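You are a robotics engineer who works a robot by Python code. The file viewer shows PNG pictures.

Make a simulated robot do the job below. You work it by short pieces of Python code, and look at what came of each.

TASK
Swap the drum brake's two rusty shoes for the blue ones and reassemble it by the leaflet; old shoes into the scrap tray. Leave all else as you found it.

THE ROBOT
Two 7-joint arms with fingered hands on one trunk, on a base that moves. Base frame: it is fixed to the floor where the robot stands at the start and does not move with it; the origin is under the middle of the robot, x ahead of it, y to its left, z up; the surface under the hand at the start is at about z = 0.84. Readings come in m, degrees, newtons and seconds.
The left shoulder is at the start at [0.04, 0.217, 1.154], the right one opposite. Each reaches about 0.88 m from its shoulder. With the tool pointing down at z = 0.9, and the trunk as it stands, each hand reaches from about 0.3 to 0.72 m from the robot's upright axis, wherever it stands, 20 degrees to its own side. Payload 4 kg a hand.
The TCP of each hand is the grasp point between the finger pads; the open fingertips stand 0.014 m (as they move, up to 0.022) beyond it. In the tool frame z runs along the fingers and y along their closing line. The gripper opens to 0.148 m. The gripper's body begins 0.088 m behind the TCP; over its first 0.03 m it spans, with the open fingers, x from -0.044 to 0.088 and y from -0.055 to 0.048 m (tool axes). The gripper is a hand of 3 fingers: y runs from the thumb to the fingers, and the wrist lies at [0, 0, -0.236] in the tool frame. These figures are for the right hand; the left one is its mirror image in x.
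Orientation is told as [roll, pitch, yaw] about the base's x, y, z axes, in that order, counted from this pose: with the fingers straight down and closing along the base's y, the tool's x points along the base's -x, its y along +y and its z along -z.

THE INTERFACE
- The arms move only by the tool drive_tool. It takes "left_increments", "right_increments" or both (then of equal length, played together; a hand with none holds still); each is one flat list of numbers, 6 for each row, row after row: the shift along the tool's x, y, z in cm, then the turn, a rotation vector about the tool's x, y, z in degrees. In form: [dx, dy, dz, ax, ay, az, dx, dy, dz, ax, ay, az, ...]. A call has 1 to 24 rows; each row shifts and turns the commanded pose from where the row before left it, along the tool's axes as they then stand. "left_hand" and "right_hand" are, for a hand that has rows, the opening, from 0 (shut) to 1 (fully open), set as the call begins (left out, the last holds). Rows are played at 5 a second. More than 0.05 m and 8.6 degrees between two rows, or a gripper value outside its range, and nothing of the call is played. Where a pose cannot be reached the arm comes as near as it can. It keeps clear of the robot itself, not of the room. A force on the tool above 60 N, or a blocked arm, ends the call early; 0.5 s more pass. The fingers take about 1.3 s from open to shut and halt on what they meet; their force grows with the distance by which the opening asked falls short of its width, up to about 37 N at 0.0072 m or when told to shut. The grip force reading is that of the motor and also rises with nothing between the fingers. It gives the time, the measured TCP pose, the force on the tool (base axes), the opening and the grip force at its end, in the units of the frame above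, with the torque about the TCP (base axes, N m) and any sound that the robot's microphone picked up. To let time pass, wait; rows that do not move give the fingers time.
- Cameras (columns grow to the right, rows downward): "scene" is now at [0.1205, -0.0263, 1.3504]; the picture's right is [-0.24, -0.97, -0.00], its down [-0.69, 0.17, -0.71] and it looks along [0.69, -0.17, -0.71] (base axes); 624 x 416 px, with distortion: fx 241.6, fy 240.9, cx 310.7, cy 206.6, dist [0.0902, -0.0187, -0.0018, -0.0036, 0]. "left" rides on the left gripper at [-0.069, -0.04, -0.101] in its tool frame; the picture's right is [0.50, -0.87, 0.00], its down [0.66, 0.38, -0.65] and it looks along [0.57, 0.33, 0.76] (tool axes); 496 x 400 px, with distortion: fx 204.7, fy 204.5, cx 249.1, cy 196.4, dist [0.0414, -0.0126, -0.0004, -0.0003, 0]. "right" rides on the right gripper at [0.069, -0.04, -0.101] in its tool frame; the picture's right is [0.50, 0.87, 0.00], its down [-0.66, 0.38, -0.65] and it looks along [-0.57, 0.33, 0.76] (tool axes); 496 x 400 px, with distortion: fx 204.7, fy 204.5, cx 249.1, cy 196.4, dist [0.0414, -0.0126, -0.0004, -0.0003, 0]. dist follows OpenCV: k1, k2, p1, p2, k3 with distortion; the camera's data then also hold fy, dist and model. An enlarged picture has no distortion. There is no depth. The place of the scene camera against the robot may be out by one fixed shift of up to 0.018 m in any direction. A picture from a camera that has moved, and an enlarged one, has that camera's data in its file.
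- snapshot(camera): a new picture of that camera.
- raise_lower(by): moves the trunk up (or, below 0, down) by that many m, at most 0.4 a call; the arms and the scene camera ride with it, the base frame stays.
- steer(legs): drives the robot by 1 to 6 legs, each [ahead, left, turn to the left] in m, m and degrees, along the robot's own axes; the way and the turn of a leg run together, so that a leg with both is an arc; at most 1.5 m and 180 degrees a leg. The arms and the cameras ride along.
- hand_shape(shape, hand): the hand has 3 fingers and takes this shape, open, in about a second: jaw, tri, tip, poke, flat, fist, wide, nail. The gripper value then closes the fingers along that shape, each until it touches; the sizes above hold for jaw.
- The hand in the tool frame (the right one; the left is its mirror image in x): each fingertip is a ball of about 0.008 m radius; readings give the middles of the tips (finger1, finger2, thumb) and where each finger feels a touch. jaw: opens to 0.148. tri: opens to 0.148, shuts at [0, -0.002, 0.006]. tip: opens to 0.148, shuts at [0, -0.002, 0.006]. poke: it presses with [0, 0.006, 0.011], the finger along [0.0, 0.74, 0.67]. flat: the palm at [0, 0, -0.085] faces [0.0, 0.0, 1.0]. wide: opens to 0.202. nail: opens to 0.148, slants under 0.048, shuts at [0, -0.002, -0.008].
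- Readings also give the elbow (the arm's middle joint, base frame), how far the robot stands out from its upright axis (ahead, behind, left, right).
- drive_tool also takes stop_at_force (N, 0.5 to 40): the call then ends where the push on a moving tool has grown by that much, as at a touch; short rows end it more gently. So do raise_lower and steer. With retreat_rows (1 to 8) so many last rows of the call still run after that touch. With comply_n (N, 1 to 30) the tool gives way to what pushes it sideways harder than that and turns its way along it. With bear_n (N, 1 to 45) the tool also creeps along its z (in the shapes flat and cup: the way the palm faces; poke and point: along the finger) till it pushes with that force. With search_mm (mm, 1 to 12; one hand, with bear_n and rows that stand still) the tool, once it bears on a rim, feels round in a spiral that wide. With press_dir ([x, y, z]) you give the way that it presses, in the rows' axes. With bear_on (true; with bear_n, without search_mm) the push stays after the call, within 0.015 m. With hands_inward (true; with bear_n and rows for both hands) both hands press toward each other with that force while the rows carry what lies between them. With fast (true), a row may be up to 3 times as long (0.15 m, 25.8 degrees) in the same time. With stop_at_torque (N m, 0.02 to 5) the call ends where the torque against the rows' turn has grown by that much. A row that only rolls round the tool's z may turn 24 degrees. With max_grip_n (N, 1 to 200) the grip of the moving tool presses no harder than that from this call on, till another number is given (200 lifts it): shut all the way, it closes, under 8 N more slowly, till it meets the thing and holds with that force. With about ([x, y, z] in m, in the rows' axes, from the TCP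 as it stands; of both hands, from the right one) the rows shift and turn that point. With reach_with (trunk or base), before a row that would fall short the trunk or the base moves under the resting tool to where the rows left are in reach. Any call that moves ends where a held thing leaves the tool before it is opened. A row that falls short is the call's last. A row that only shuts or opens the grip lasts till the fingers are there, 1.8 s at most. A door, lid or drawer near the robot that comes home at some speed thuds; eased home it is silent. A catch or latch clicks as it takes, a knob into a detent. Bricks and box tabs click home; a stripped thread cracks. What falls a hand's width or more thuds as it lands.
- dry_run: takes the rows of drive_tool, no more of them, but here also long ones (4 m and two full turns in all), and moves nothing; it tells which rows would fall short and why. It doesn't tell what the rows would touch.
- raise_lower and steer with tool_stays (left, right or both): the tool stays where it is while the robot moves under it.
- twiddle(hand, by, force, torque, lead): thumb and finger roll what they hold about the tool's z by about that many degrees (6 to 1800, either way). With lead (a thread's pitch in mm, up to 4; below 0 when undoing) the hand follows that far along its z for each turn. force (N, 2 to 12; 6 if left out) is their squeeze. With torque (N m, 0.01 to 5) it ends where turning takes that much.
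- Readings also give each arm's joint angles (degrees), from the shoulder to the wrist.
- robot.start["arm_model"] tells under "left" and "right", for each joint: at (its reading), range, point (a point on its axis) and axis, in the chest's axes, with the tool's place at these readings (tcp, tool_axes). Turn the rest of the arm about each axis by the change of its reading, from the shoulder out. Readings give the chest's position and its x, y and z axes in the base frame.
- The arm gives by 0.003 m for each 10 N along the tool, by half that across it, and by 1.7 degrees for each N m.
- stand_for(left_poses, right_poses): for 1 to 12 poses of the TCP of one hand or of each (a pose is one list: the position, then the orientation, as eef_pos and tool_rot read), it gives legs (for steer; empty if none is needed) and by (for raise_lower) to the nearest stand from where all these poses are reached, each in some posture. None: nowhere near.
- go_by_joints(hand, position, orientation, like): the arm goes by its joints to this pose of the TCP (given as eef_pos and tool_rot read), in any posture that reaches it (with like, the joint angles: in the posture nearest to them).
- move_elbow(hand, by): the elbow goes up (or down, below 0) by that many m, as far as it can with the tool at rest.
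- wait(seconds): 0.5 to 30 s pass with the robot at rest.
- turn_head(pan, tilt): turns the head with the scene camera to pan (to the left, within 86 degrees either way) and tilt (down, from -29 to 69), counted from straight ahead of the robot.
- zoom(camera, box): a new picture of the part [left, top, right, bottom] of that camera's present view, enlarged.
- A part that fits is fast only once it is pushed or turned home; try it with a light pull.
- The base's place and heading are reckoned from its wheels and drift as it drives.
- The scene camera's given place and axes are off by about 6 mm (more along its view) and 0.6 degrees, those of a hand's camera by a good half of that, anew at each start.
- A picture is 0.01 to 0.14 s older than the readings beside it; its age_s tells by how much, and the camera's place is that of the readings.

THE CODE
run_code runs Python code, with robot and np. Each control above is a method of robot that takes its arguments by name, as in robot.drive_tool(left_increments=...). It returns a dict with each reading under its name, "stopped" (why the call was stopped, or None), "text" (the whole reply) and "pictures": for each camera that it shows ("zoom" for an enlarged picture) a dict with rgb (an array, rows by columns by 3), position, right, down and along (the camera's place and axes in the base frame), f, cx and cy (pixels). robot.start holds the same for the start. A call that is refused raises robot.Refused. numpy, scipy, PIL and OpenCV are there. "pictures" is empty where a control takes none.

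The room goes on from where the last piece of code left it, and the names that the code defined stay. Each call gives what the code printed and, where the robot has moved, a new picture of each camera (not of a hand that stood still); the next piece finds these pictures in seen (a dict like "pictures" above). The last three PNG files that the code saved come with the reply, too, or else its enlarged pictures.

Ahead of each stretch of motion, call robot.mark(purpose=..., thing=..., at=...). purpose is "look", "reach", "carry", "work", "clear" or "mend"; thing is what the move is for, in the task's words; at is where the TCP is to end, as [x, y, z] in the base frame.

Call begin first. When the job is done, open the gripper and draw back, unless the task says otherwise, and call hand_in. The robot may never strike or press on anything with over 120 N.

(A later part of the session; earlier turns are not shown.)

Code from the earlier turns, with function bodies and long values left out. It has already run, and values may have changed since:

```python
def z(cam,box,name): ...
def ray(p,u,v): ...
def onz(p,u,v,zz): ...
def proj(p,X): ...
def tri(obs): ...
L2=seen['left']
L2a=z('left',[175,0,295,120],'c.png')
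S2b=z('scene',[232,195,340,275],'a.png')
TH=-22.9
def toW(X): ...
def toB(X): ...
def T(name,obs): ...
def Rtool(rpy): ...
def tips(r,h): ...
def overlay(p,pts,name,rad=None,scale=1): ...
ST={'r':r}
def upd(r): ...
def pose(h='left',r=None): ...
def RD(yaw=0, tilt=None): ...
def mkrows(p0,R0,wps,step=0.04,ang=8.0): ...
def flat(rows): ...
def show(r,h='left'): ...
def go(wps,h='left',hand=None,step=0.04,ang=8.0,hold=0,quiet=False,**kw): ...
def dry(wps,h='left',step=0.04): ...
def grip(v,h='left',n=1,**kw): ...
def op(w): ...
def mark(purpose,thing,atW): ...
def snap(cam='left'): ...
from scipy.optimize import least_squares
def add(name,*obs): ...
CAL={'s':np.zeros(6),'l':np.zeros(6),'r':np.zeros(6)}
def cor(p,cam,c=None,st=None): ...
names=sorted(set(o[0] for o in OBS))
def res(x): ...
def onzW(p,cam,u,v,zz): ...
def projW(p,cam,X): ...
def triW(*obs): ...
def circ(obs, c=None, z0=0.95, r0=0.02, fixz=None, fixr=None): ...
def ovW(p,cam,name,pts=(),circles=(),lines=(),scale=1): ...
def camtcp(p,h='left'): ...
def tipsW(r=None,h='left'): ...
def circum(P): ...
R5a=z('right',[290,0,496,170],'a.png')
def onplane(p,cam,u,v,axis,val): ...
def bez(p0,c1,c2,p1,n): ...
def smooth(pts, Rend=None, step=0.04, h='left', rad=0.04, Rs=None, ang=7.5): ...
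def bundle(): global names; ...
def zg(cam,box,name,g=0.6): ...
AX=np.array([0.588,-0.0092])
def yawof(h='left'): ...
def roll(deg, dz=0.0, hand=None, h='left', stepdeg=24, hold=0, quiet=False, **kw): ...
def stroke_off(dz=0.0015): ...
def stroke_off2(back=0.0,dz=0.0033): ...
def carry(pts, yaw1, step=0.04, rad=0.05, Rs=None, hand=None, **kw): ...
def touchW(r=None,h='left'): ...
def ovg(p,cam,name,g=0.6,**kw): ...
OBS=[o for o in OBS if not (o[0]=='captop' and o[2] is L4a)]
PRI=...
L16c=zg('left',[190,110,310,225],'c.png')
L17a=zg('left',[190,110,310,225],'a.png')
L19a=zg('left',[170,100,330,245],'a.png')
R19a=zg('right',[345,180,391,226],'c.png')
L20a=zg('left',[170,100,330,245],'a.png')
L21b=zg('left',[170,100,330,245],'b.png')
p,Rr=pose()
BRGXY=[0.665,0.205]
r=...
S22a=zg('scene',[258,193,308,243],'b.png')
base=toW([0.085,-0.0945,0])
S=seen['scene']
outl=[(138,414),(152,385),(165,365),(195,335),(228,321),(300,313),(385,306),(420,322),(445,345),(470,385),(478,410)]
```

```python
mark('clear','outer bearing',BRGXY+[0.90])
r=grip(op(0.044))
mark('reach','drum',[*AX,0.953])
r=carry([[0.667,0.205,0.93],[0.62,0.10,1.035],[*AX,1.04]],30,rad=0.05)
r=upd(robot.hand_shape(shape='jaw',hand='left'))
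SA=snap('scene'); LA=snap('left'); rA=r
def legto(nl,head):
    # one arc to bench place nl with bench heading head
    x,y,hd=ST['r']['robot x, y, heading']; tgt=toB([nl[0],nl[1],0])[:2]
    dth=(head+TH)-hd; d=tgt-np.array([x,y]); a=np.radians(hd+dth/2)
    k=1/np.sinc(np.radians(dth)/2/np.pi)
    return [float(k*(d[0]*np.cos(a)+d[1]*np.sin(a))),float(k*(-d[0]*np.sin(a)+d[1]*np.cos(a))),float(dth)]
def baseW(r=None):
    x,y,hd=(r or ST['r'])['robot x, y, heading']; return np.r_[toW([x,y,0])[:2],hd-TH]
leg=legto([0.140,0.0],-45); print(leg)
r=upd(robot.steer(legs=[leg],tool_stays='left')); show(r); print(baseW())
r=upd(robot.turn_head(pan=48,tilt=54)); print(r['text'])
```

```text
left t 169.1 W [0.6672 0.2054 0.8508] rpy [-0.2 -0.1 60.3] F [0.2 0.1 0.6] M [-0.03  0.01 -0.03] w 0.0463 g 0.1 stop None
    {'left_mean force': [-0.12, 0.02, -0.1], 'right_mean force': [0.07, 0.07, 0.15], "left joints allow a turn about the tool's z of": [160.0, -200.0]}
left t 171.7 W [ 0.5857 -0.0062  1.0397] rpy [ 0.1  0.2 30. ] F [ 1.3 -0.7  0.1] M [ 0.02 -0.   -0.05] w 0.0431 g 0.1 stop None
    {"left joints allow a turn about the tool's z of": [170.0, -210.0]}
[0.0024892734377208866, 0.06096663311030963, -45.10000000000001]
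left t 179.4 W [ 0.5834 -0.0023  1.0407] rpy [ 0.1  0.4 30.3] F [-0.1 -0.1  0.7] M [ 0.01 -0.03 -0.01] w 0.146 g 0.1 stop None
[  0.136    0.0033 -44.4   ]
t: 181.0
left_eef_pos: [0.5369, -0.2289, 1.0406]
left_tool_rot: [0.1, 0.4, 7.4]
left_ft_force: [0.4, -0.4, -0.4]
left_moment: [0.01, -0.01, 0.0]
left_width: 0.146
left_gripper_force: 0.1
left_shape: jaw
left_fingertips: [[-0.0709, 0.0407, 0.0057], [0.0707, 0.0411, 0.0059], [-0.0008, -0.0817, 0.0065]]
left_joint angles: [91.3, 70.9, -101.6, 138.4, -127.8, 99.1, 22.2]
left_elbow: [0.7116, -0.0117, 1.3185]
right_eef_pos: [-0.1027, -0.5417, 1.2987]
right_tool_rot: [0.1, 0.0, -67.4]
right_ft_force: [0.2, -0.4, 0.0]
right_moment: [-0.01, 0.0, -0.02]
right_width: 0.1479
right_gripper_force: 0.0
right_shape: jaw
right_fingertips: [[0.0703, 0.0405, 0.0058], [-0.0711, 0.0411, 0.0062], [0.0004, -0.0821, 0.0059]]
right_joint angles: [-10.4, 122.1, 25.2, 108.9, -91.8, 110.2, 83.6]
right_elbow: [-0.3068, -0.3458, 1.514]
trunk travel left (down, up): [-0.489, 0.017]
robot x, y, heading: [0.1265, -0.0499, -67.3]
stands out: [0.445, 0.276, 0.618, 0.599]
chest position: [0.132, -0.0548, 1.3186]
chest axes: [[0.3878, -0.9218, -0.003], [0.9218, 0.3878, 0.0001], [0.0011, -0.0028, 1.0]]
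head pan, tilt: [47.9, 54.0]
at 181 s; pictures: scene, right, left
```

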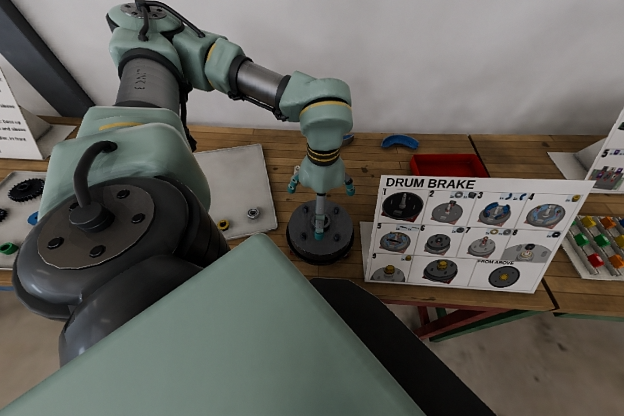

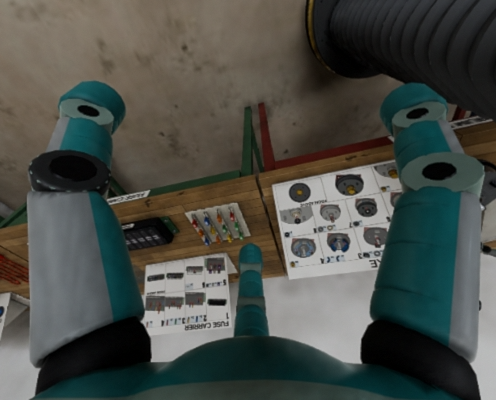

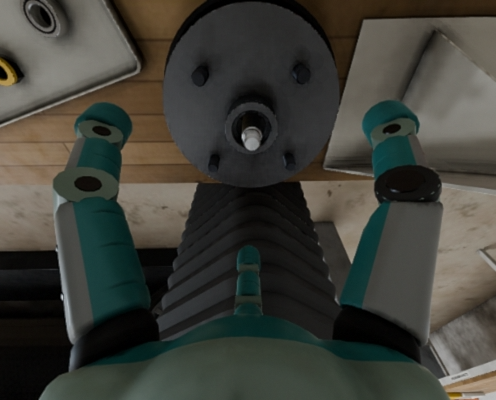

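```python
LB=seen['left'];SB=seen['scene']
def bundle():
    global names
    names=sorted(set(o[0] for o in OBS))
    X0=np.array([tri([(cor(o[2],o[1]),o[3],o[4]) for o in OBS if o[0]==n])[0] for n in names])
    def res(x):
        C={'s':x[0:6],'l':x[6:12],'r':x[12:18]}; st=x[18:21]; X=x[21:].reshape(-1,3); out=[]
        for n,cam,p,u,v,s_ in OBS:
            q=cor(p,cam,C[cam],st if s_==0 else None); Xi=X[names.index(n)]
            sig=np.hypot(1.2,p['f']*np.hypot(0.0015,0.0006/np.linalg.norm(X0[names.index(n)]-p['position'])))
            out+=list((proj(q,Xi)[0]-[u,v])/sig)
        out+=list(C['s'][:3]/0.010)+list(C['s'][3:]/np.radians(0.5))
        for k in 'lr': out+=list(C[k][:3]/[0.002,0.002,0.005])+list(C[k][3:]/np.radians(0.3))
        out+=list(st/[0.004,0.004,0.005])
        for n,i,val,sg in PRI: out.append((toW(X[names.index(n)])[i]-val)/sg)
        return np.array(out)
    f=least_squares(res,np.r_[CAL['s'],CAL['l'],CAL['r'],np.zeros(3),X0.ravel()],loss='soft_l1'); x=f.x
    for i,k in enumerate('slr'): print(k,x[6*i:6*i+3]*1000,np.degrees(x[6*i+3:6*i+6])); CAL[k]=x[6*i:6*i+6]
    for n,X in zip(names,x[21:].reshape(-1,3)): print(n,toW(X))
    e=f.fun[:2*len(OBS)].reshape(-1,2)
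    print([(o[0],o[1],np.round(ee,1)) for o,ee in zip(OBS,e) if np.abs(ee).max()>1.5])
    return {n:toW(X) for n,X in zip(names,x[21:].reshape(-1,3))}
add('spindle',('l',L16c,247,252,1),('l',L17a,238,307,1),('l',L19a,242,232,1),('l',L20a,243,325,1),('l',L21b,245,313,1),('s',S22a,305,223,1),('r',R19a,256,225,1))
add('studFR',('l',L19a,288,311,1),('l',L20a,298,381,1),('l',L21b,298,373,1))
add('studBR',('l',L19a,458,117,1))
PRI=[('spindle',0,0.5880,0.0004),('spindle',1,-0.0091,0.0004),('captop',0,0.588,0.0008),('captop',1,-0.0091,0.0008),('tableBR',2,0.84,0.004),('spindle',2,0.9865,0.001)]
PT=bundle()
LBa=zg('left',[165,0,345,190],'a.png')
ovg(LBa,'l','a.png',pts=[PT[k] for k in ('spindle','studFL','studFR','studBL','studBR')],scale=2)
ovg(LA,'l','b.png',pts=[PT[k] for k in ('spindle','studFL','studFR','studBL','studBR','trayFR')],scale=3)
```

```text
s [-4.0013 -2.3753  1.2823] [-0.6101 -0.2032 -0.1356]
l [ 0.6502  0.6581 -6.5217] [0.436  0.1262 0.2061]
r [0.4358 0.5652 0.804 ] [-0.5171 -0.1564 -0.2342]
binBL [ 0.9346 -0.3351  0.8845]
binBR [ 0.946  -0.5514  0.882 ]
bossBL [0.883  0.0832 0.8523]
bossBR [ 0.884  -0.0156  0.8521]
bossFL [0.8396 0.0768 0.8518]
bossFR [ 0.8379 -0.0103  0.8532]
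captop [ 0.5889 -0.0095  0.9911]
leafBL [ 0.4728 -0.1358  0.8462]
leafTL [ 0.6198 -0.1356  1.107 ]
leafTR [ 0.6242 -0.5553  1.1025]
shoe1L [1.0677 0.0067 0.8694]
spindle [ 0.5895 -0.0094  0.9862]
studBL [0.6311 0.0328 0.9577]
studBR [ 0.6321 -0.0513  0.9572]
studFL [0.5469 0.0329 0.956 ]
studFR [ 0.5472 -0.0524  0.9557]
tableBR [ 1.1079 -0.5913  0.8413]
trayFR [0.6196 0.1236 0.8544]
[('leafBL', 's', array([ 0. , -1.5])), ('spindle', 'l', array([-1.6,  0.5])), ('spindle', 'l', array([-1.6, -0.2])), ('spindle', 'l', array([1.7, 1. ])), ('spindle', 'r', array([ 3. , -0.3]))]
at 181 s; pictures: a.png, b.png
```

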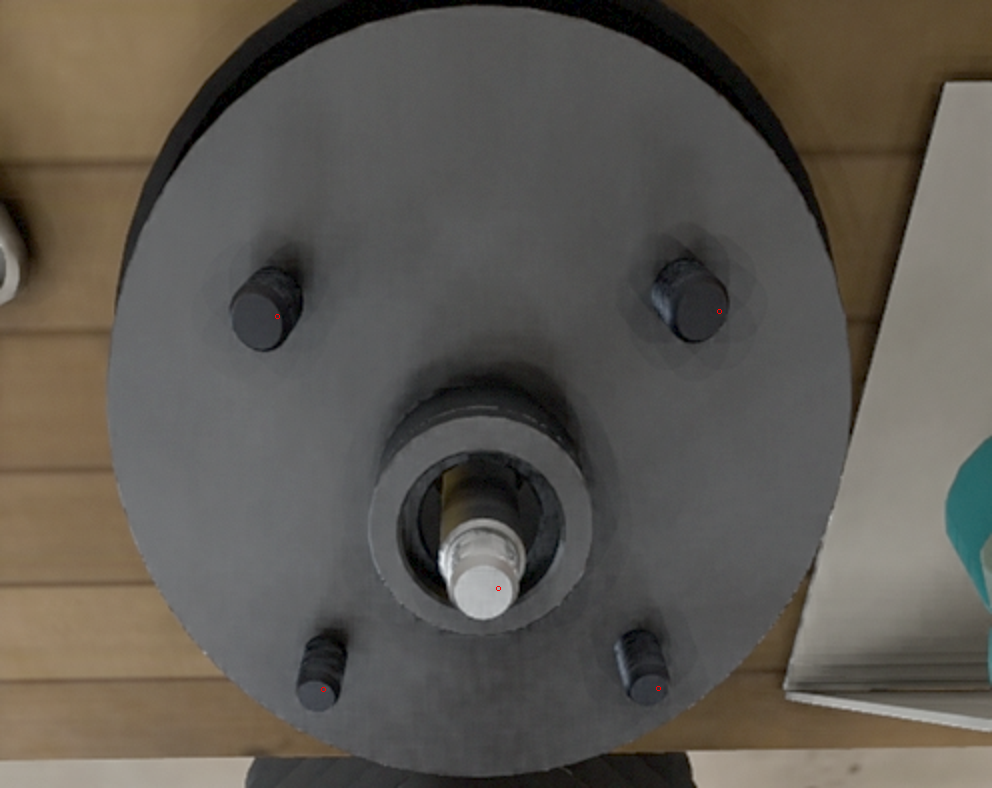

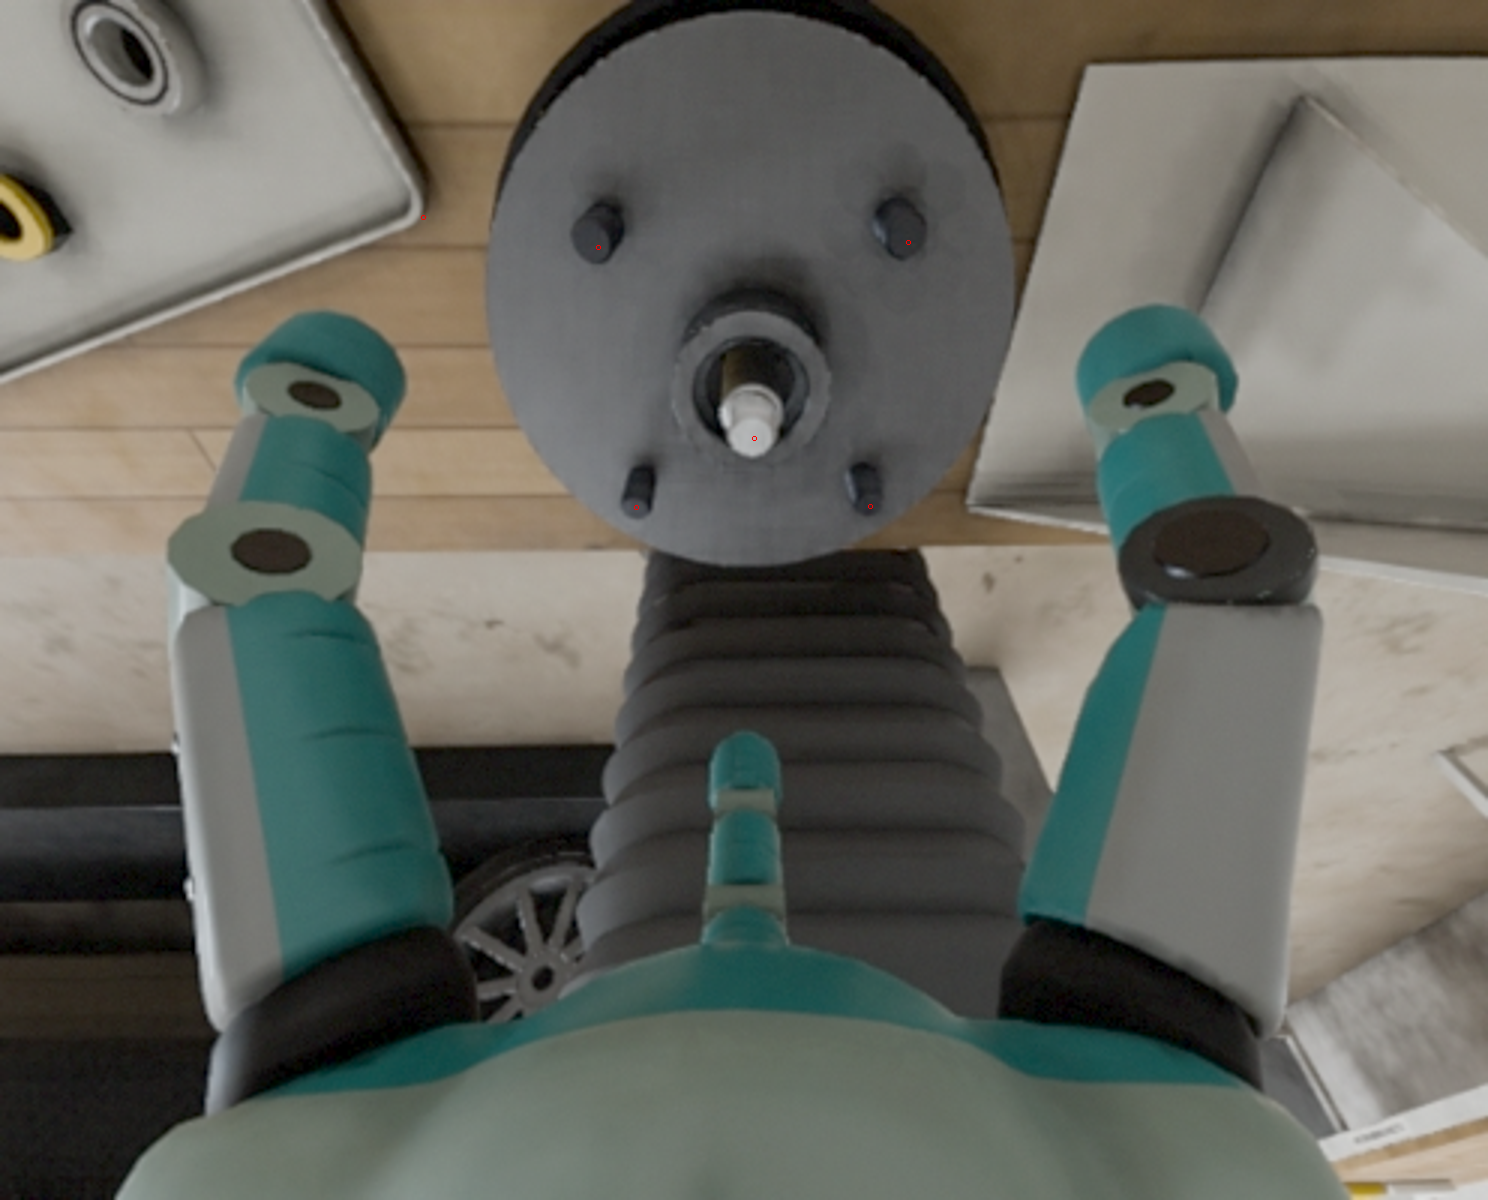

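```python
ds=[]
for k,(u,v) in dict(spindle=(241.5,296),studBL=(129,161),studBR=(349,158),studFL=(159,347),studFR=(324,345)).items():
    d=onzW(LBa,'l',u,v,PT[k][2])-PT[k]; ds.append(d); print(k,d)
OFF=np.mean(ds,0)[:2]; print(OFF)
AXA=AX.copy(); AX=AXA+OFF+[0.0007,0]; print(AX)
mark('reach','drum',[*AX,0.953])
r=go([([*AX,0.985],RD(30),0.02),([*AX,0.953],RD(30),0.011)],hand=op(0.068),hold=1)
r=grip(0,n=2,max_grip_n=200); print(r['left_fingertips'],circum(tipsW()),touchW())
L23a=zg('left',[170,100,330,245],'a.png')
```

```text
spindle [-0.001   0.0029  0.    ]
studBL [-0.0011  0.0037  0.    ]
studBR [-0.0008  0.0038  0.    ]
studFL [-0.0014  0.0015  0.    ]
studFR [-0.0006  0.0026  0.    ]
[-0.001   0.0029]
[ 0.5877 -0.0063]
left t 183.0 W [ 0.5875 -0.0053  0.9534] rpy [-0.3  0.  29.9] F [-0.5 -0.5  0.2] M [0. 0. 0.] w 0.0632 g 0.1 stop None
    {"left joints allow a turn about the tool's z of": [210.0, -180.0]}
left t 185.0 W [ 0.5886 -0.0068  0.9531] rpy [-0.2 -0.1 29.9] F [ 1.5 -1.7  0.2] M [ 0.03 -0.04 -0.05] w 0.0452 g 37.1 stop None
    {'left_mean force': [0.34, -0.24, 0.0], 'left_touch': [[-0.0228, 0.0128, 0.005], [0.0205, 0.012, 0.0047], [0.0002, -0.0251, 0.0048]], 'right_mean force': [0.18, 0.11, 0.03], "left joints allow a turn about the tool's z of": [210.0, -180.0]}
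[[-0.0264, 0.016, 0.0051], [0.0243, 0.0146, 0.0053], [0.0004, -0.0293, 0.0053]] (array([ 0.5898, -0.0059]), np.float64(0.029531672517965128)) [array([0.602 , 0.0157, 0.9481]), array([ 0.5649, -0.0066,  0.9483]), array([ 0.601 , -0.0287,  0.9484])]
at 185 s; pictures: scene, left, a.png
```

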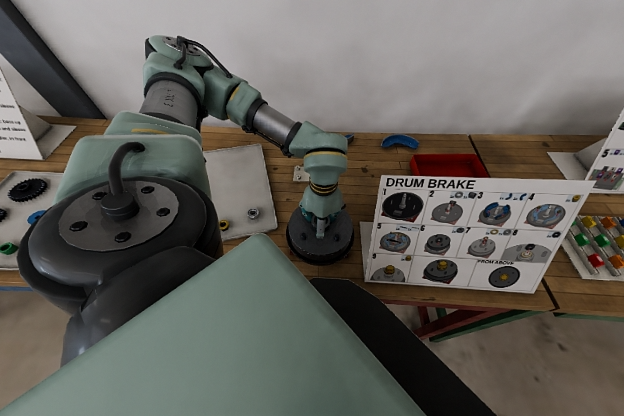

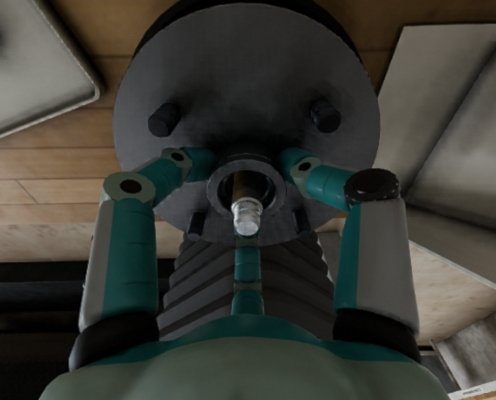

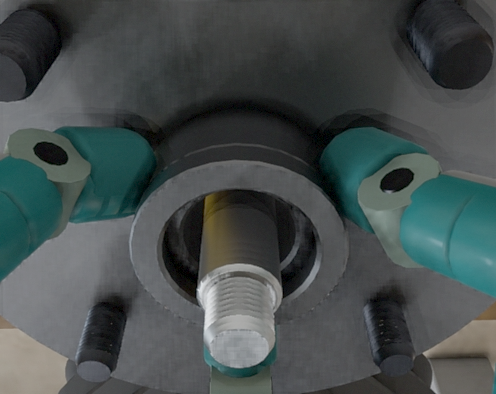

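```python
DRUMGRIP=dict(p=pose()[0].copy(),pic=L23a)
DRUMXY=[0.775,0.365]
mark('carry','drum',DRUMXY+[0.905])
p,Rr=pose()
r=go([([0.5883,-0.0062,p[2]+0.015],None,0.003)],hold=2,stop_at_force=30); print(r['left_fingertips'])
L24a=zg('left',[170,100,330,245],'a.png')
S24a=zg('scene',[270,180,370,275],'b.png')
```

```text
left t 187.7 W [ 0.5884 -0.0082  0.9672] rpy [-0.2  0.1 29.9] F [  0.5   0.5 -22.9] M [-0.03  0.04  0.05] w 0.0448 g 36.7 stop None
    {'left_mean force': [-0.06, 0.18, -23.54], 'left_touch': [[-0.0224, 0.0133, 0.006], [0.0201, 0.0118, 0.0049], [0.0001, -0.0245, 0.0053]], 'right_mean force': [0.1, -0.19, 0.16], "left joints allow a turn about the tool's z of": [210.0, -180.0]}
[[-0.0253, 0.0163, 0.0062], [0.0243, 0.0146, 0.0053], [0.0004, -0.0293, 0.0053]]
at 188 s; pictures: scene, left, a.png, b.png
```

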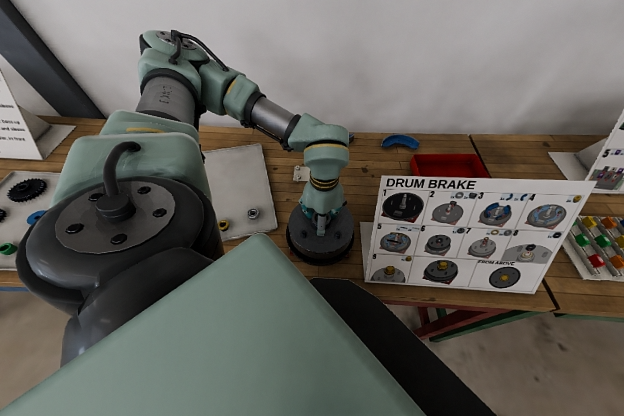

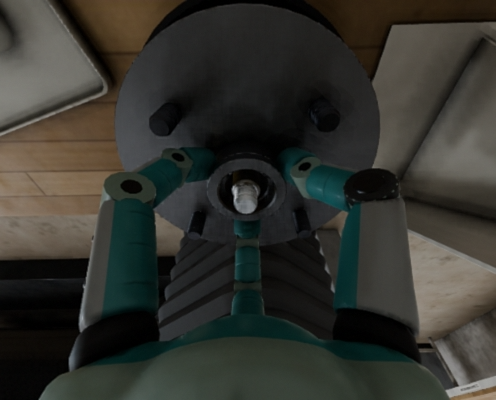

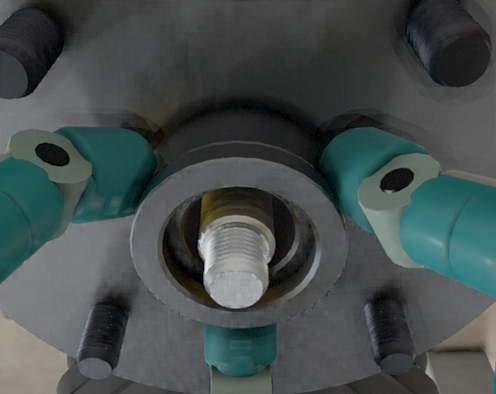

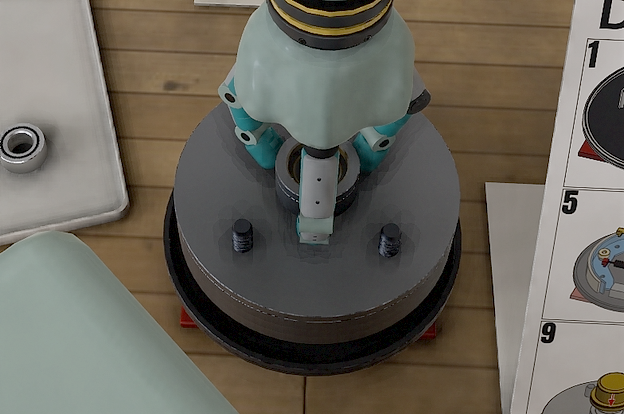

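```python
print(dry([([0.5883,-0.0065,1.085],RD(30)),([0.70,0.22,1.07],RD(30)),(DRUMXY+[0.99],RD(30)),(DRUMXY+[0.90],RD(30))]))
r=go([([0.5885,-0.0065,1.01],None,0.005),([0.5885,-0.0065,1.088],None,0.008)],stop_at_force=12); print(r['left_fingertips'],r['left_joint angles'])
L25a=zg('left',[170,100,330,245],'a.png')
S25a=zg('scene',[260,150,380,275],'b.png')
```

```text
every row is in reach
left fingertips at the last pose, as now bent (base frame): [[0.879, 0.057, 0.895], [0.829, 0.049, 0.896], [0.859, 0.009, 0.896]]
left t 193.0 W [ 0.5893 -0.0063  1.0877] rpy [-0.2  0.1 29.9] F [  0.4   0.4 -23.7] M [-0.02  0.05 -0.03] w 0.0448 g 36.9 stop None
    {'left_touch': [[-0.0229, 0.013, 0.0064], [0.0194, 0.0118, 0.0054], [-0.0006, -0.0244, 0.0047]], "left joints allow a turn about the tool's z of": [200.0, -160.0]}
[[-0.0239, 0.0161, 0.0064], [0.0243, 0.0146, 0.0053], [0.0004, -0.0293, 0.0053]] [98.7, 70.6, -98.1, 138.5, -122.0, 106.3, 18.2]
at 193 s; pictures: scene, left, a.png, b.png
```

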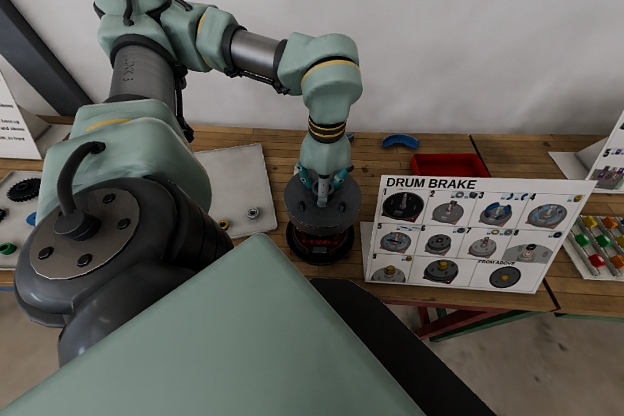

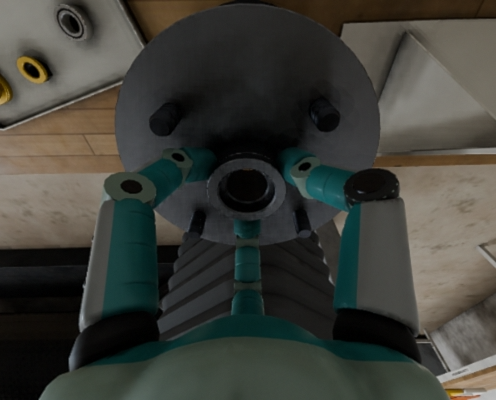

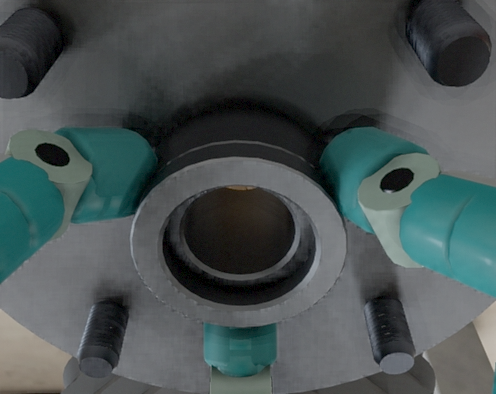

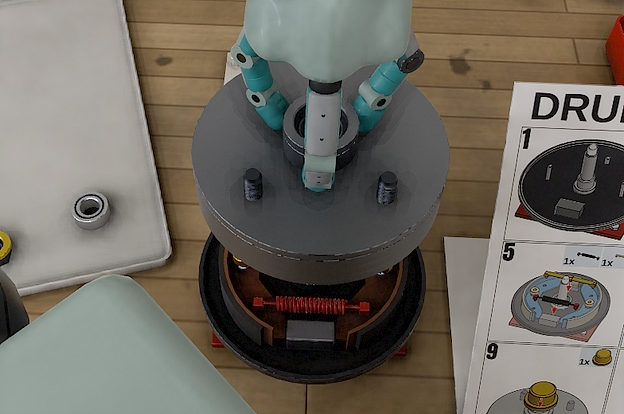

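```python
c=pose()[0][:2]
top=circ([('s',S25a,[(192,160),(450,165),(320,255)])],z0=1.07,fixr=0.0875); print(top)
bot=circ([('s',S25a,[(322,283)])],c=top['c'],z0=1.02,fixr=0.0875); print(bot)
print('tray',[onzW(S25a,'s',u,v,0.853) for u,v in [(171,260),(128,0),(0,293)]])
H=top['z']-bot['z']; zb=0.934+(1.0877-0.9531)-H; print('rim bottom',zb)
if zb>0.999:
    zc=0.8435+(1.0877-zb); print('contact',zc)
    r=carry([[0.66,0.13,1.088],DRUMXY+[1.02],DRUMXY+[zc+0.02]],30,step=0.025,rad=0.08)
    if not r['stopped']:
        r=go([(DRUMXY+[zc-0.015],RD(30),0.0025)],stop_at_force=14)
        print(r['left_fingertips'])
```

```text
{'z': np.float64(1.071), 'r': 0.0875, 'c': array([ 0.5884, -0.0063]), 'rms': np.float64(0.0)}
{'z': np.float64(1.0351), 'r': 0.0875, 'c': array([ 0.5884, -0.0063]), 'rms': np.float64(0.0)}
tray [array([0.6148, 0.1254, 0.853 ]), array([0.9619, 0.2277, 0.853 ]), array([0.5708, 0.2745, 0.853 ])]
rim bottom 1.0327
contact 0.8985
left t 198.0 W [0.7711 0.3683 0.9164] rpy [-0.1  0.1 30.1] F [ -0.5  -0.4 -23.6] M [ 0.02  0.04 -0.01] w 0.0444 g 36.8 stop None
    {'left_touch': [[-0.0224, 0.0136, 0.0056], [0.0196, 0.012, 0.0051], [0.0005, -0.0253, 0.0052]], "left joints allow a turn about the tool's z of": [110.0, -260.0]}
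left t 201.0 W [0.7745 0.3652 0.9007] rpy [ 0.5  0.  29.9] F [ -0.4  -1.8 -16.8] M [ 0.13 -0.04 -0.02] w 0.0444 g 36.3 stop stopped in row 13 (left hand): the force on the tool changed by as much as was asked; the commanded pose now lies on the row's line, as far along as the tool got
    {'left_touch': [[-0.0206, 0.0128, 0.0057], [0.02, 0.0114, 0.0056], [0.0004, -0.0255, 0.0043]], "left joints allow a turn about the tool's z of": [110.0, -230.0], 'stopped in row 13 (left hand)': "the force on the tool changed by as much as was asked; the commanded pose now lies on the row's line, as far along as the tool got"}
[[-0.0239, 0.0161, 0.0064], [0.0243, 0.0146, 0.0053], [-0.0003, -0.0293, 0.0052]]
at 201 s; pictures: scene, left
```

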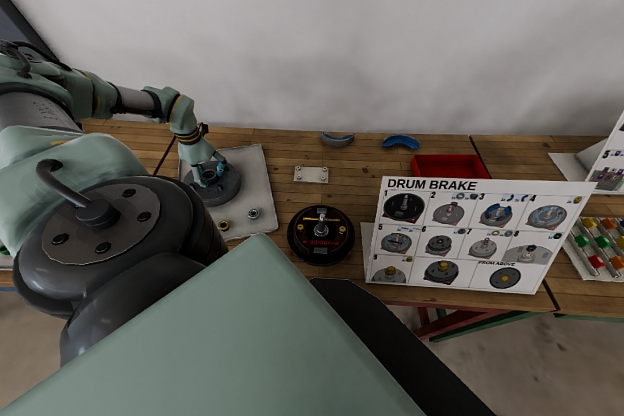

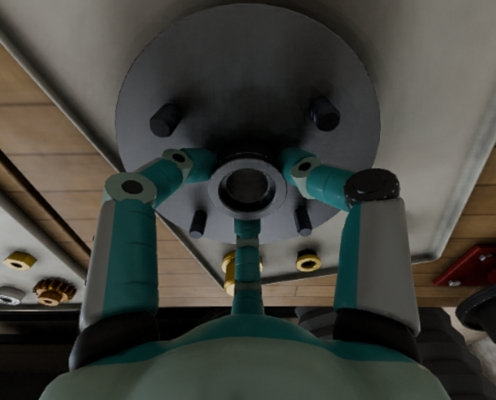

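```python
r=upd(robot.drive_tool(left_increments=[0,0,0.2,0,0,0]*2,stop_at_force=15)); show(r)
DRUMSET=pose()[0].copy()
mark('clear','drum',DRUMXY+[0.98])
r=grip(op(0.070))
S26=snap('scene')
S26a=zg('scene',[282,198,360,270],'a.png',0.55)
S26b=zg('scene',[296,205,346,235],'b.png',0.55)
S26c=zg('scene',[296,225,346,258],'c.png',0.55)
```

```text
left t 201.8 W [0.7742 0.3652 0.9004] rpy [ 0.3 -0.2 30. ] F [ 2.6  0.3 -9.5] M [ 0.12 -0.01  0.  ] w 0.0446 g 37.0 stop None
    {'left_touch': [[-0.0221, 0.013, 0.0061], [0.0199, 0.0125, 0.0051], [0.0, -0.0252, 0.0051]], "left joints allow a turn about the tool's z of": [110.0, -230.0]}
left t 204.7 W [0.7745 0.3654 0.9032] rpy [ 0.4 -0.2 30. ] F [ 0.1 -0.3  0.3] M [ 0.02 -0.    0.  ] w 0.07 g 0.1 stop None
    {'left_mean force': [0.16, 0.25, -4.0], 'right_mean force': [0.13, -0.3, 0.02], "left joints allow a turn about the tool's z of": [110.0, -230.0]}
at 205 s; pictures: scene, left, a.png, b.png, c.png
```

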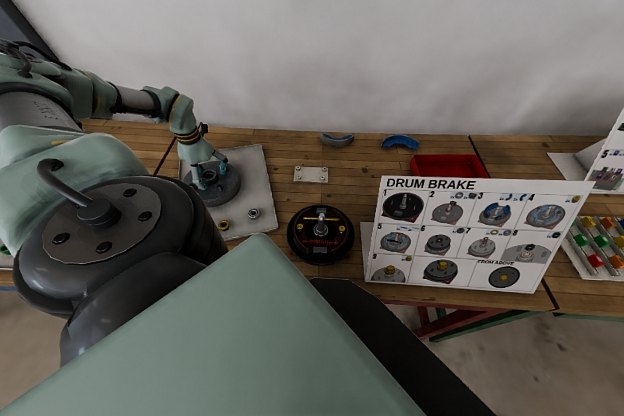

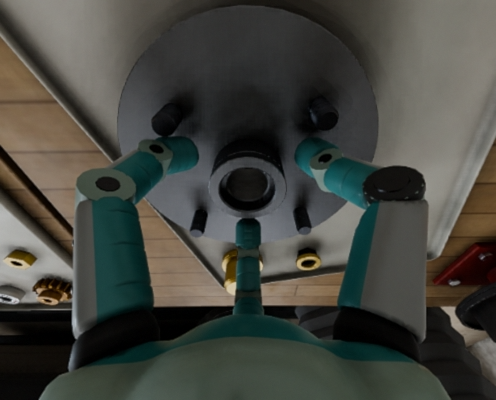

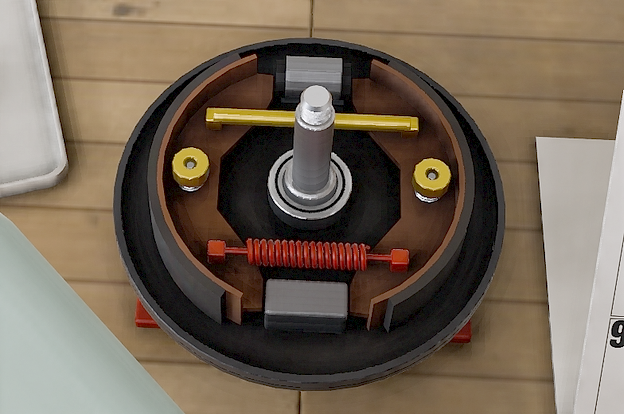

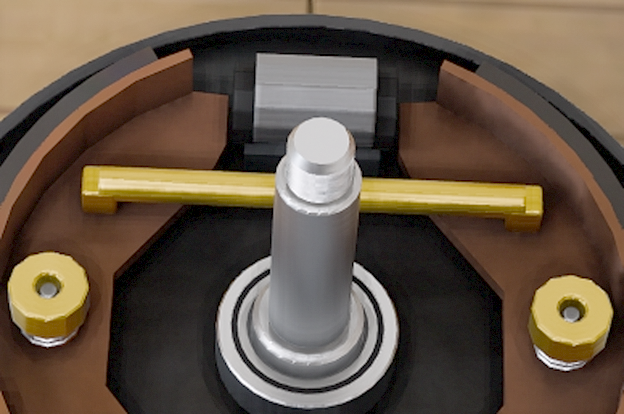

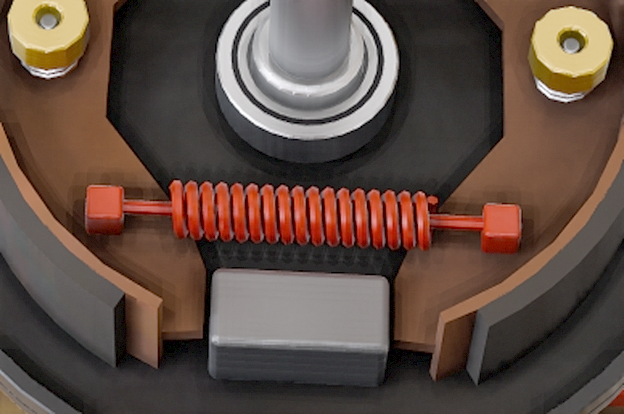

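```python
mark('reach','adjuster strut',[0.63,-0.006,0.912])
r=carry([[0.7745,0.365,0.99],[0.70,0.15,1.03],[0.635,-0.006,1.03]],90,rad=0.06,hand=op(0.060),Rs=(0.15,1))
L27=seen['left']
L27=snap()
L27a=zg('left',[160,10,340,190],'a.png',0.55)
print(r['left_joint angles'])
```

```text
left t 208.2 W [ 0.6339 -0.0042  1.0237] rpy [-0.2  0.  90. ] F [ 0.  -0.1  0. ] M [-0.02 -0.01  0.01] w 0.0603 g 0.0 stop None
    {"left joints allow a turn about the tool's z of": [250.0, -100.0]}
[87.4, 71.6, -99.9, 128.2, -128.1, 96.8, 72.3]
at 208 s; pictures: scene, left, a.png
```

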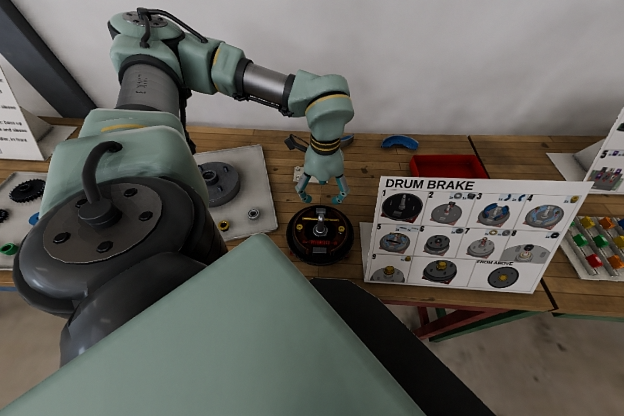

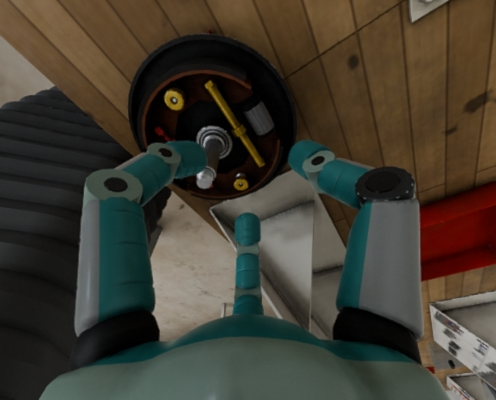

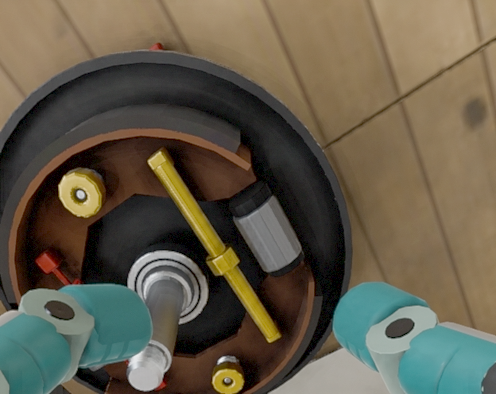

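```python
L27b=zg('left',[190,70,290,180],'a.png',0.55)
L27c=zg('left',[135,60,225,150],'b.png',0.55)
L27d=zg('left',[185,140,275,205],'c.png',0.55)
```

```text
at 208 s; pictures: a.png, b.png, c.png
```

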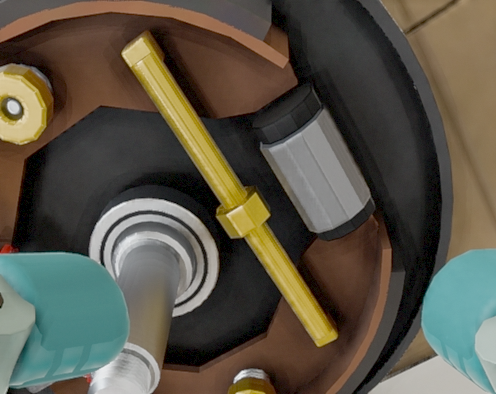

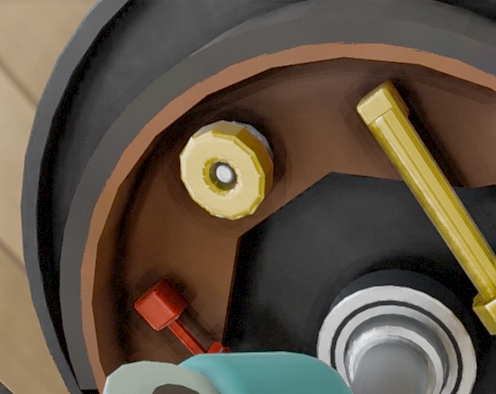

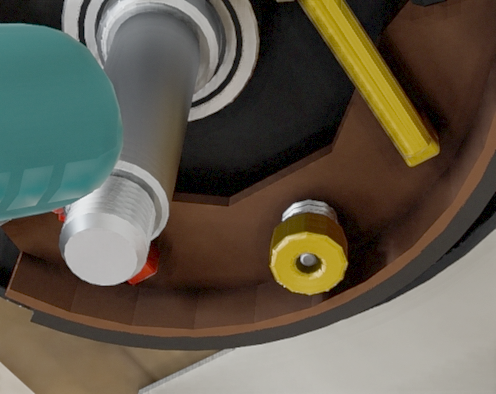

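```python
AX=np.array([0.5888,-0.0062]); SP=np.r_[AX,0.9865]
def shiftp(p,dW):
    q=dict(p); q['position']=np.array(p['position'])+toB(dW); return q
def regshift(p,cam,X,u,v):
    # smallest camera shift that puts X on pixel (u,v)
    o,d=ray(cor(p,cam),u,v); o=toW(o); d=toW(d); w=np.array(X)-o
    return w-d*(w@d)
dS=regshift(S26b,'s',SP,321,141); dL=regshift(L27d,'l',SP,99,257); print(dS,dL,regshift(S26a,'s',SP,315,97))
Sa,Sb,Sc=[shiftp(p,dS) for p in (S26a,S26b,S26c)]
La,Lb,Lc,Ld=[shiftp(p,dL) for p in (L27a,L27b,L27c,L27d)]
def TT(n,*obs):
    X,e=triW(*obs); print(n,np.round(X-np.r_[AX,0],4),e); return X
F={}
F['cupL']=TT('cupL top',('s',Sb,46,284),('l',Lc,220,176))
F['cupR']=TT('cupR top',('s',Sb,571,306),('l',Ld,309,263))
F['pinL']=TT('pinL top',('s',Sb,48,289),('l',Lc,225,173))
F['strutL']=TT('strutL top',('s',Sb,91,180),('l',Lc,375,106))
F['strutR']=TT('strutR top',('s',Sb,533,201),('l',Ld,419,152))
F['springL']=TT('springL top',('s',Sc,104,202),('l',Lc,156,310))
TT('web cornerL far',('s',Sb,188,204),('l',Lc,331,172))
TT('web cornerL mid',('s',Sb,114,276),('l',Lc,331,172))
TT('web cornerL mid2',('s',Sb,107,385),('l',Lc,239,237))
TT('web cornerR mid',('s',Sb,504,298),('l',Ld,331,153))
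TT('rimL far end',('s',Sb,192,49),('l',Lb,289,60))
TT('brg top',('s',Sb,306,325),('l',Lb,153,256))
TT('cyl top',('s',Sb,315,84),('l',Lb,312,175))
```

```text
[ 0.0011 -0.0003  0.0007] [-0.0016  0.0002  0.0009] [ 0.0014 -0.0008  0.0009]
cupL top [-0.0009  0.0586  0.9242] [0.4 0.4]
cupR top [ 0.0018 -0.0576  0.9232] [0.1 0.1]
pinL top [-0.0006  0.0583  0.9217] [0.3 0.3]
strutL top [0.0333 0.0518 0.9146] [0.3 0.3]
strutR top [ 0.0349 -0.05    0.9134] [0. 0.]
springL top [-0.0406  0.0426  0.9138] [0.4 0.4]
web cornerL far [0.021  0.0378 0.9229] [9.1 9.1]
web cornerL mid [0.0137 0.045  0.905 ] [0.4 0.4]
web cornerL mid2 [-0.0149  0.0444  0.9051] [0.2 0.2]
web cornerR mid [ 0.0147 -0.0448  0.9038] [0.6 0.6]
rimL far end [0.0673 0.031  0.9208] [0.1 0.1]
brg top [0.001  0.0011 0.9091] [0.4 0.4]
cyl top [0.0587 0.0021 0.9212] [0.6 0.6]
at 208 s; pictures: none, as the robot has not moved
```

```python
L27e=shiftp(zg('left',[222,88,284,148],'a.png',0.55),dL)
S27=snap('scene')
S27b=zg('scene',[304,202,338,225],'b.png',0.55)
S27c=zg('scene',[300,233,340,260],'c.png',0.55)
def rel(X): return np.round(np.array(X)-np.r_[AX,0],4)
for zz in (0.905,0.91,0.915):
    print(zz,'anchor',[rel(onzW(Sc,'s',u,v,zz))[:2] for u,v in [(213,269),(389,276),(210,341),(388,348)]])
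print('coil',[rel(onzW(Sc,'s',u,v,0.910))[:2] for u,v in [(172,209),(432,221),(300,186),(300,244)]])
print('spring ends',[rel(onzW(Sc,'s',u,v,0.9138))[:2] for u,v in [(104,202),(501,220),(86,186),(123,186),(86,218)]])
print('anchor foot',[rel(onplane(Sc,'s',u,v,0,AX[0]-0.07)) for u,v in [(210,341),(210,377)]])
```

```text
0.905 anchor [array([-0.0508,  0.0186]), array([-0.05  , -0.0197]), array([-0.0678,  0.0182]), array([-0.0668, -0.0199])]
0.91 anchor [array([-0.0533,  0.0184]), array([-0.0524, -0.0195]), array([-0.07 ,  0.018]), array([-0.0691, -0.0197])]
0.915 anchor [array([-0.0557,  0.0183]), array([-0.0548, -0.0193]), array([-0.0723,  0.0179]), array([-0.0714, -0.0195])]
coil [array([-0.0395,  0.0283]), array([-0.0387, -0.0284]), array([-0.032 ,  0.0006]), array([-0.0461, -0.    ])]
spring ends [array([-0.0407,  0.043 ]), array([-0.0394, -0.0431]), array([-0.0371,  0.0472]), array([-0.0366,  0.0392]), array([-0.0448,  0.0465])]
anchor foot [array([-0.07  ,  0.018 ,  0.9099]), array([-0.07  ,  0.018 ,  0.8914])]
at 208 s; pictures: a.png, b.png, c.png
```

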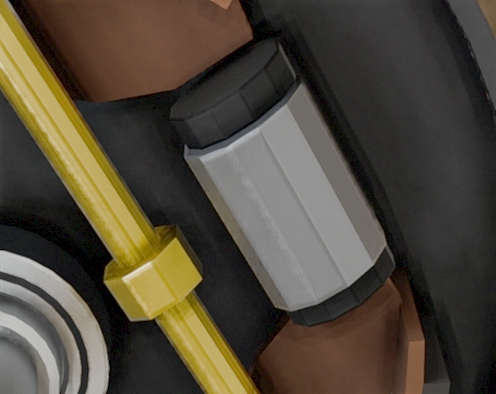

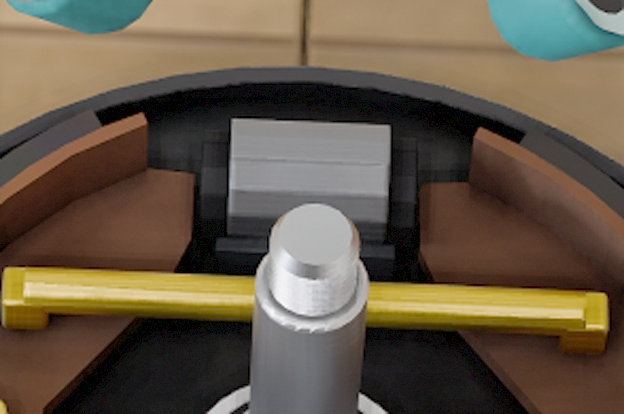

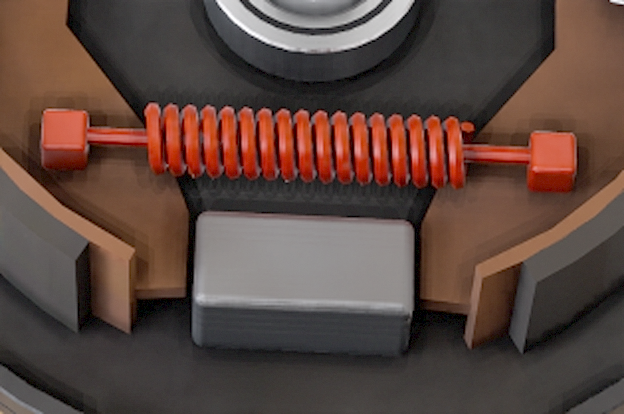

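```python
d2=regshift(S27b,'s',SP,315,227); S27b2=shiftp(S27b,d2); S27c2=shiftp(S27c,d2); print(d2)
def tang(obs,x0):
    # obs: (cam,pic,u,v,sign): rays tangent to a cylinder along bench y; fit n,z,R
    def f(x):
        out=[]
        for cam,p,u,v in obs:
            o,d=ray(cor(p,cam),u,v); o=toW(o)[[0,2]]; d=toW(d)[[0,2]]; d=d/np.linalg.norm(d); w=np.array([AX[0]+x[0],x[1]])-o
            out.append(abs(w[0]*d[1]-w[1]*d[0])-x[2])
        return out
    s=least_squares(f,x0); return np.round(s.x,4),np.round(s.fun*1000,1)
print('bar',tang([('l',L27e,0,78),('l',L27e,113,258),('l',L27e,22,0),('l',L27e,154,227),('l',L27e,157,319),('l',L27e,196,295),('s',S27b2,150,272),('s',S27b2,150,314),('s',S27b2,470,286),('s',S27b2,470,330)],[0.034,0.91,0.004]))
print('cyl',tang([('l',L27e,185,157),('l',L27e,274,309),('l',L27e,303,83),('l',L27e,388,246),('s',S27b2,310,121)],[0.059,0.91,0.011]))
print('wheel',[rel(onzW(L27e,'l',u,v,0.911)) for u,v in [(103,278),(130,319),(176,225),(203,271)]])
print('wheel top',[rel(onzW(L27e,'l',u,v,0.917)) for u,v in [(120,277),(148,319),(153,260),(181,298)]])
print('cyl ends',[rel(onzW(S27b2,'s',u,v,0.92)) for u,v in [(231,155),(391,163),(204,150),(417,160)]])
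print('ends',[rel(onzW(S27b2,'s',u,v,0.914)) for u,v in [(4,268),(25,268),(3,301),(608,293),(608,327)]])
```

```text
[ 0.0002 -0.0003  0.0001]
bar (array([0.0341, 0.9114, 0.004 ]), array([ 0.1,  0.5,  0.8, -0.2, -0.2, -0.2, -0.5, -0.1,  0.1, -0.3]))
cyl (array([0.0588, 0.9129, 0.0104]), array([ 0. , -0. , -0.1,  0.1, -0. ]))
wheel [array([0.0261, 0.0034, 0.911 ]), array([ 0.0261, -0.0049,  0.911 ]), array([0.0411, 0.0048, 0.911 ]), array([ 0.041 , -0.0039,  0.911 ])]
wheel top [array([0.0302, 0.004 , 0.917 ]), array([ 0.0303, -0.0043,  0.917 ]), array([0.0363, 0.0037, 0.917 ]), array([ 0.0369, -0.0039,  0.917 ])]
cyl ends [array([0.0583, 0.0153, 0.92  ]), array([ 0.0584, -0.0131,  0.92  ]), array([0.059 , 0.0202, 0.92  ]), array([ 0.0593, -0.0177,  0.92  ])]
ends [array([0.0357, 0.0541, 0.914 ]), array([0.0359, 0.0504, 0.914 ]), array([0.0288, 0.0537, 0.914 ]), array([ 0.0373, -0.0522,  0.914 ]), array([ 0.0303, -0.0522,  0.914 ])]
at 208 s; pictures: none, as the robot has not moved
```

```python
def A(n,l,z): return np.array([AX[0]+n,AX[1]+l,z])
mark('reach','return spring',A(-0.04,0,0.92))
print(dry([(A(-0.04,0,1.015),RD(150)),(A(-0.038,0,0.921),RD(150,[0,17,0]))]))
r=go([(A(-0.04,0,1.015),RD(150),0.02)],hand=op(0.050))
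L28=snap(); print(r['left_joint angles'])
L28a=zg('left',[160,30,340,200],'a.png',0.55)
```

```text
every row is in reach
left fingertips at the last pose, as now bent (base frame): [[0.47, -0.208, 0.928], [0.507, -0.259, 0.911], [0.533, -0.198, 0.911]]
left t 210.3 W [ 0.5503 -0.0092  1.015 ] rpy [  0.1   0.  150. ] F [-0.2  0.5 -0.2] M [-0.03  0.02 -0.03] w 0.0493 g 0.1 stop None
    {"left joints allow a turn about the tool's z of": [340.0, -50.0]}
[77.1, 66.9, -91.2, 143.2, -136.3, 104.1, 148.4]
at 210 s; pictures: scene, left, a.png
```

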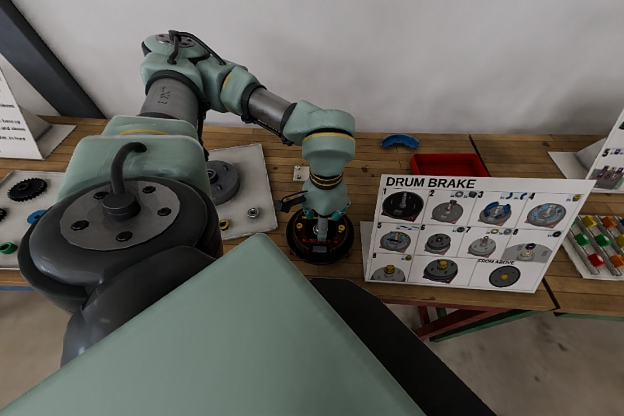

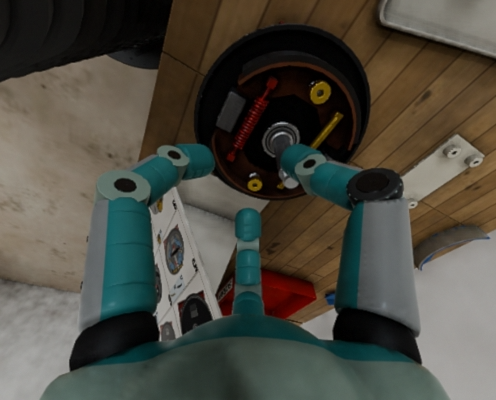

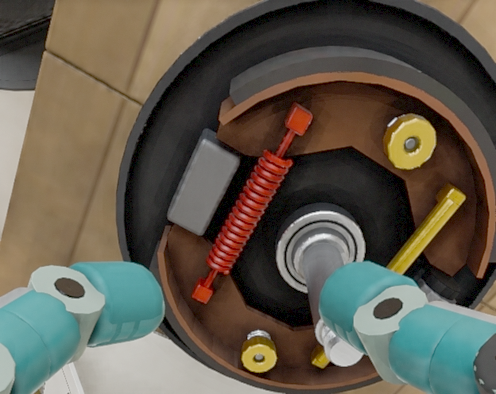

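```python
L28b=zg('left',[205,65,300,175],'a.png',0.55)
L28c=zg('left',[400,125,496,220],'b.png',0.7)
d3=regshift(L28a,'l',F['cupL'],410,146); print(d3, regshift(L28a,'l',F['cupR'],259,356), regshift(L28a,'l',SP,345,349))
La2=shiftp(L28a,d3)
TT('anchor far L',('s',S27c2,198,212),('l',La2,240,154))
TT('anchor near L',('s',S27c2,193,298),('l',La2,205,139))
TT('anchor far R',('s',S27c2,414,221),('l',La2,201,237))
TT('anchor near R',('s',S27c2,413,307),('l',La2,168,218))
TT('spring L',('s',S27c2,64,126),('l',La2,298,124))
TT('spring R',('s',S27c2,552,150),('l',La2,202,297))
print('coil',tang([('l',La2,258,158),('l',La2,291,166),('l',La2,208,262),('l',La2,230,272),('s',S27c2,300,109),('s',S27c2,300,183)],[-0.04,0.911,0.007]))
```

```text
[0.001  0.0011 0.0003] [ 0.0017 -0.0008  0.0012] [ 0.0013 -0.0007  0.0011]
anchor far L [-0.0522  0.0191  0.9043] [0.7 0.7]
anchor near L [-0.0682  0.018   0.9049] [0.5 0.5]
anchor far R [-0.0513 -0.02    0.9058] [0.5 0.5]
anchor near R [-0.0678 -0.02    0.9052] [0. 0.]
spring L [-0.0396  0.0426  0.9113] [0.7 0.7]
spring R [-0.0387 -0.0439  0.9127] [1.2 1.2]
coil (array([-0.0372,  0.9035,  0.0064]), array([ 1.5, -0.6, -1.7,  0.5,  0.1,  0.2]))
at 210 s; pictures: a.png, b.png
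```

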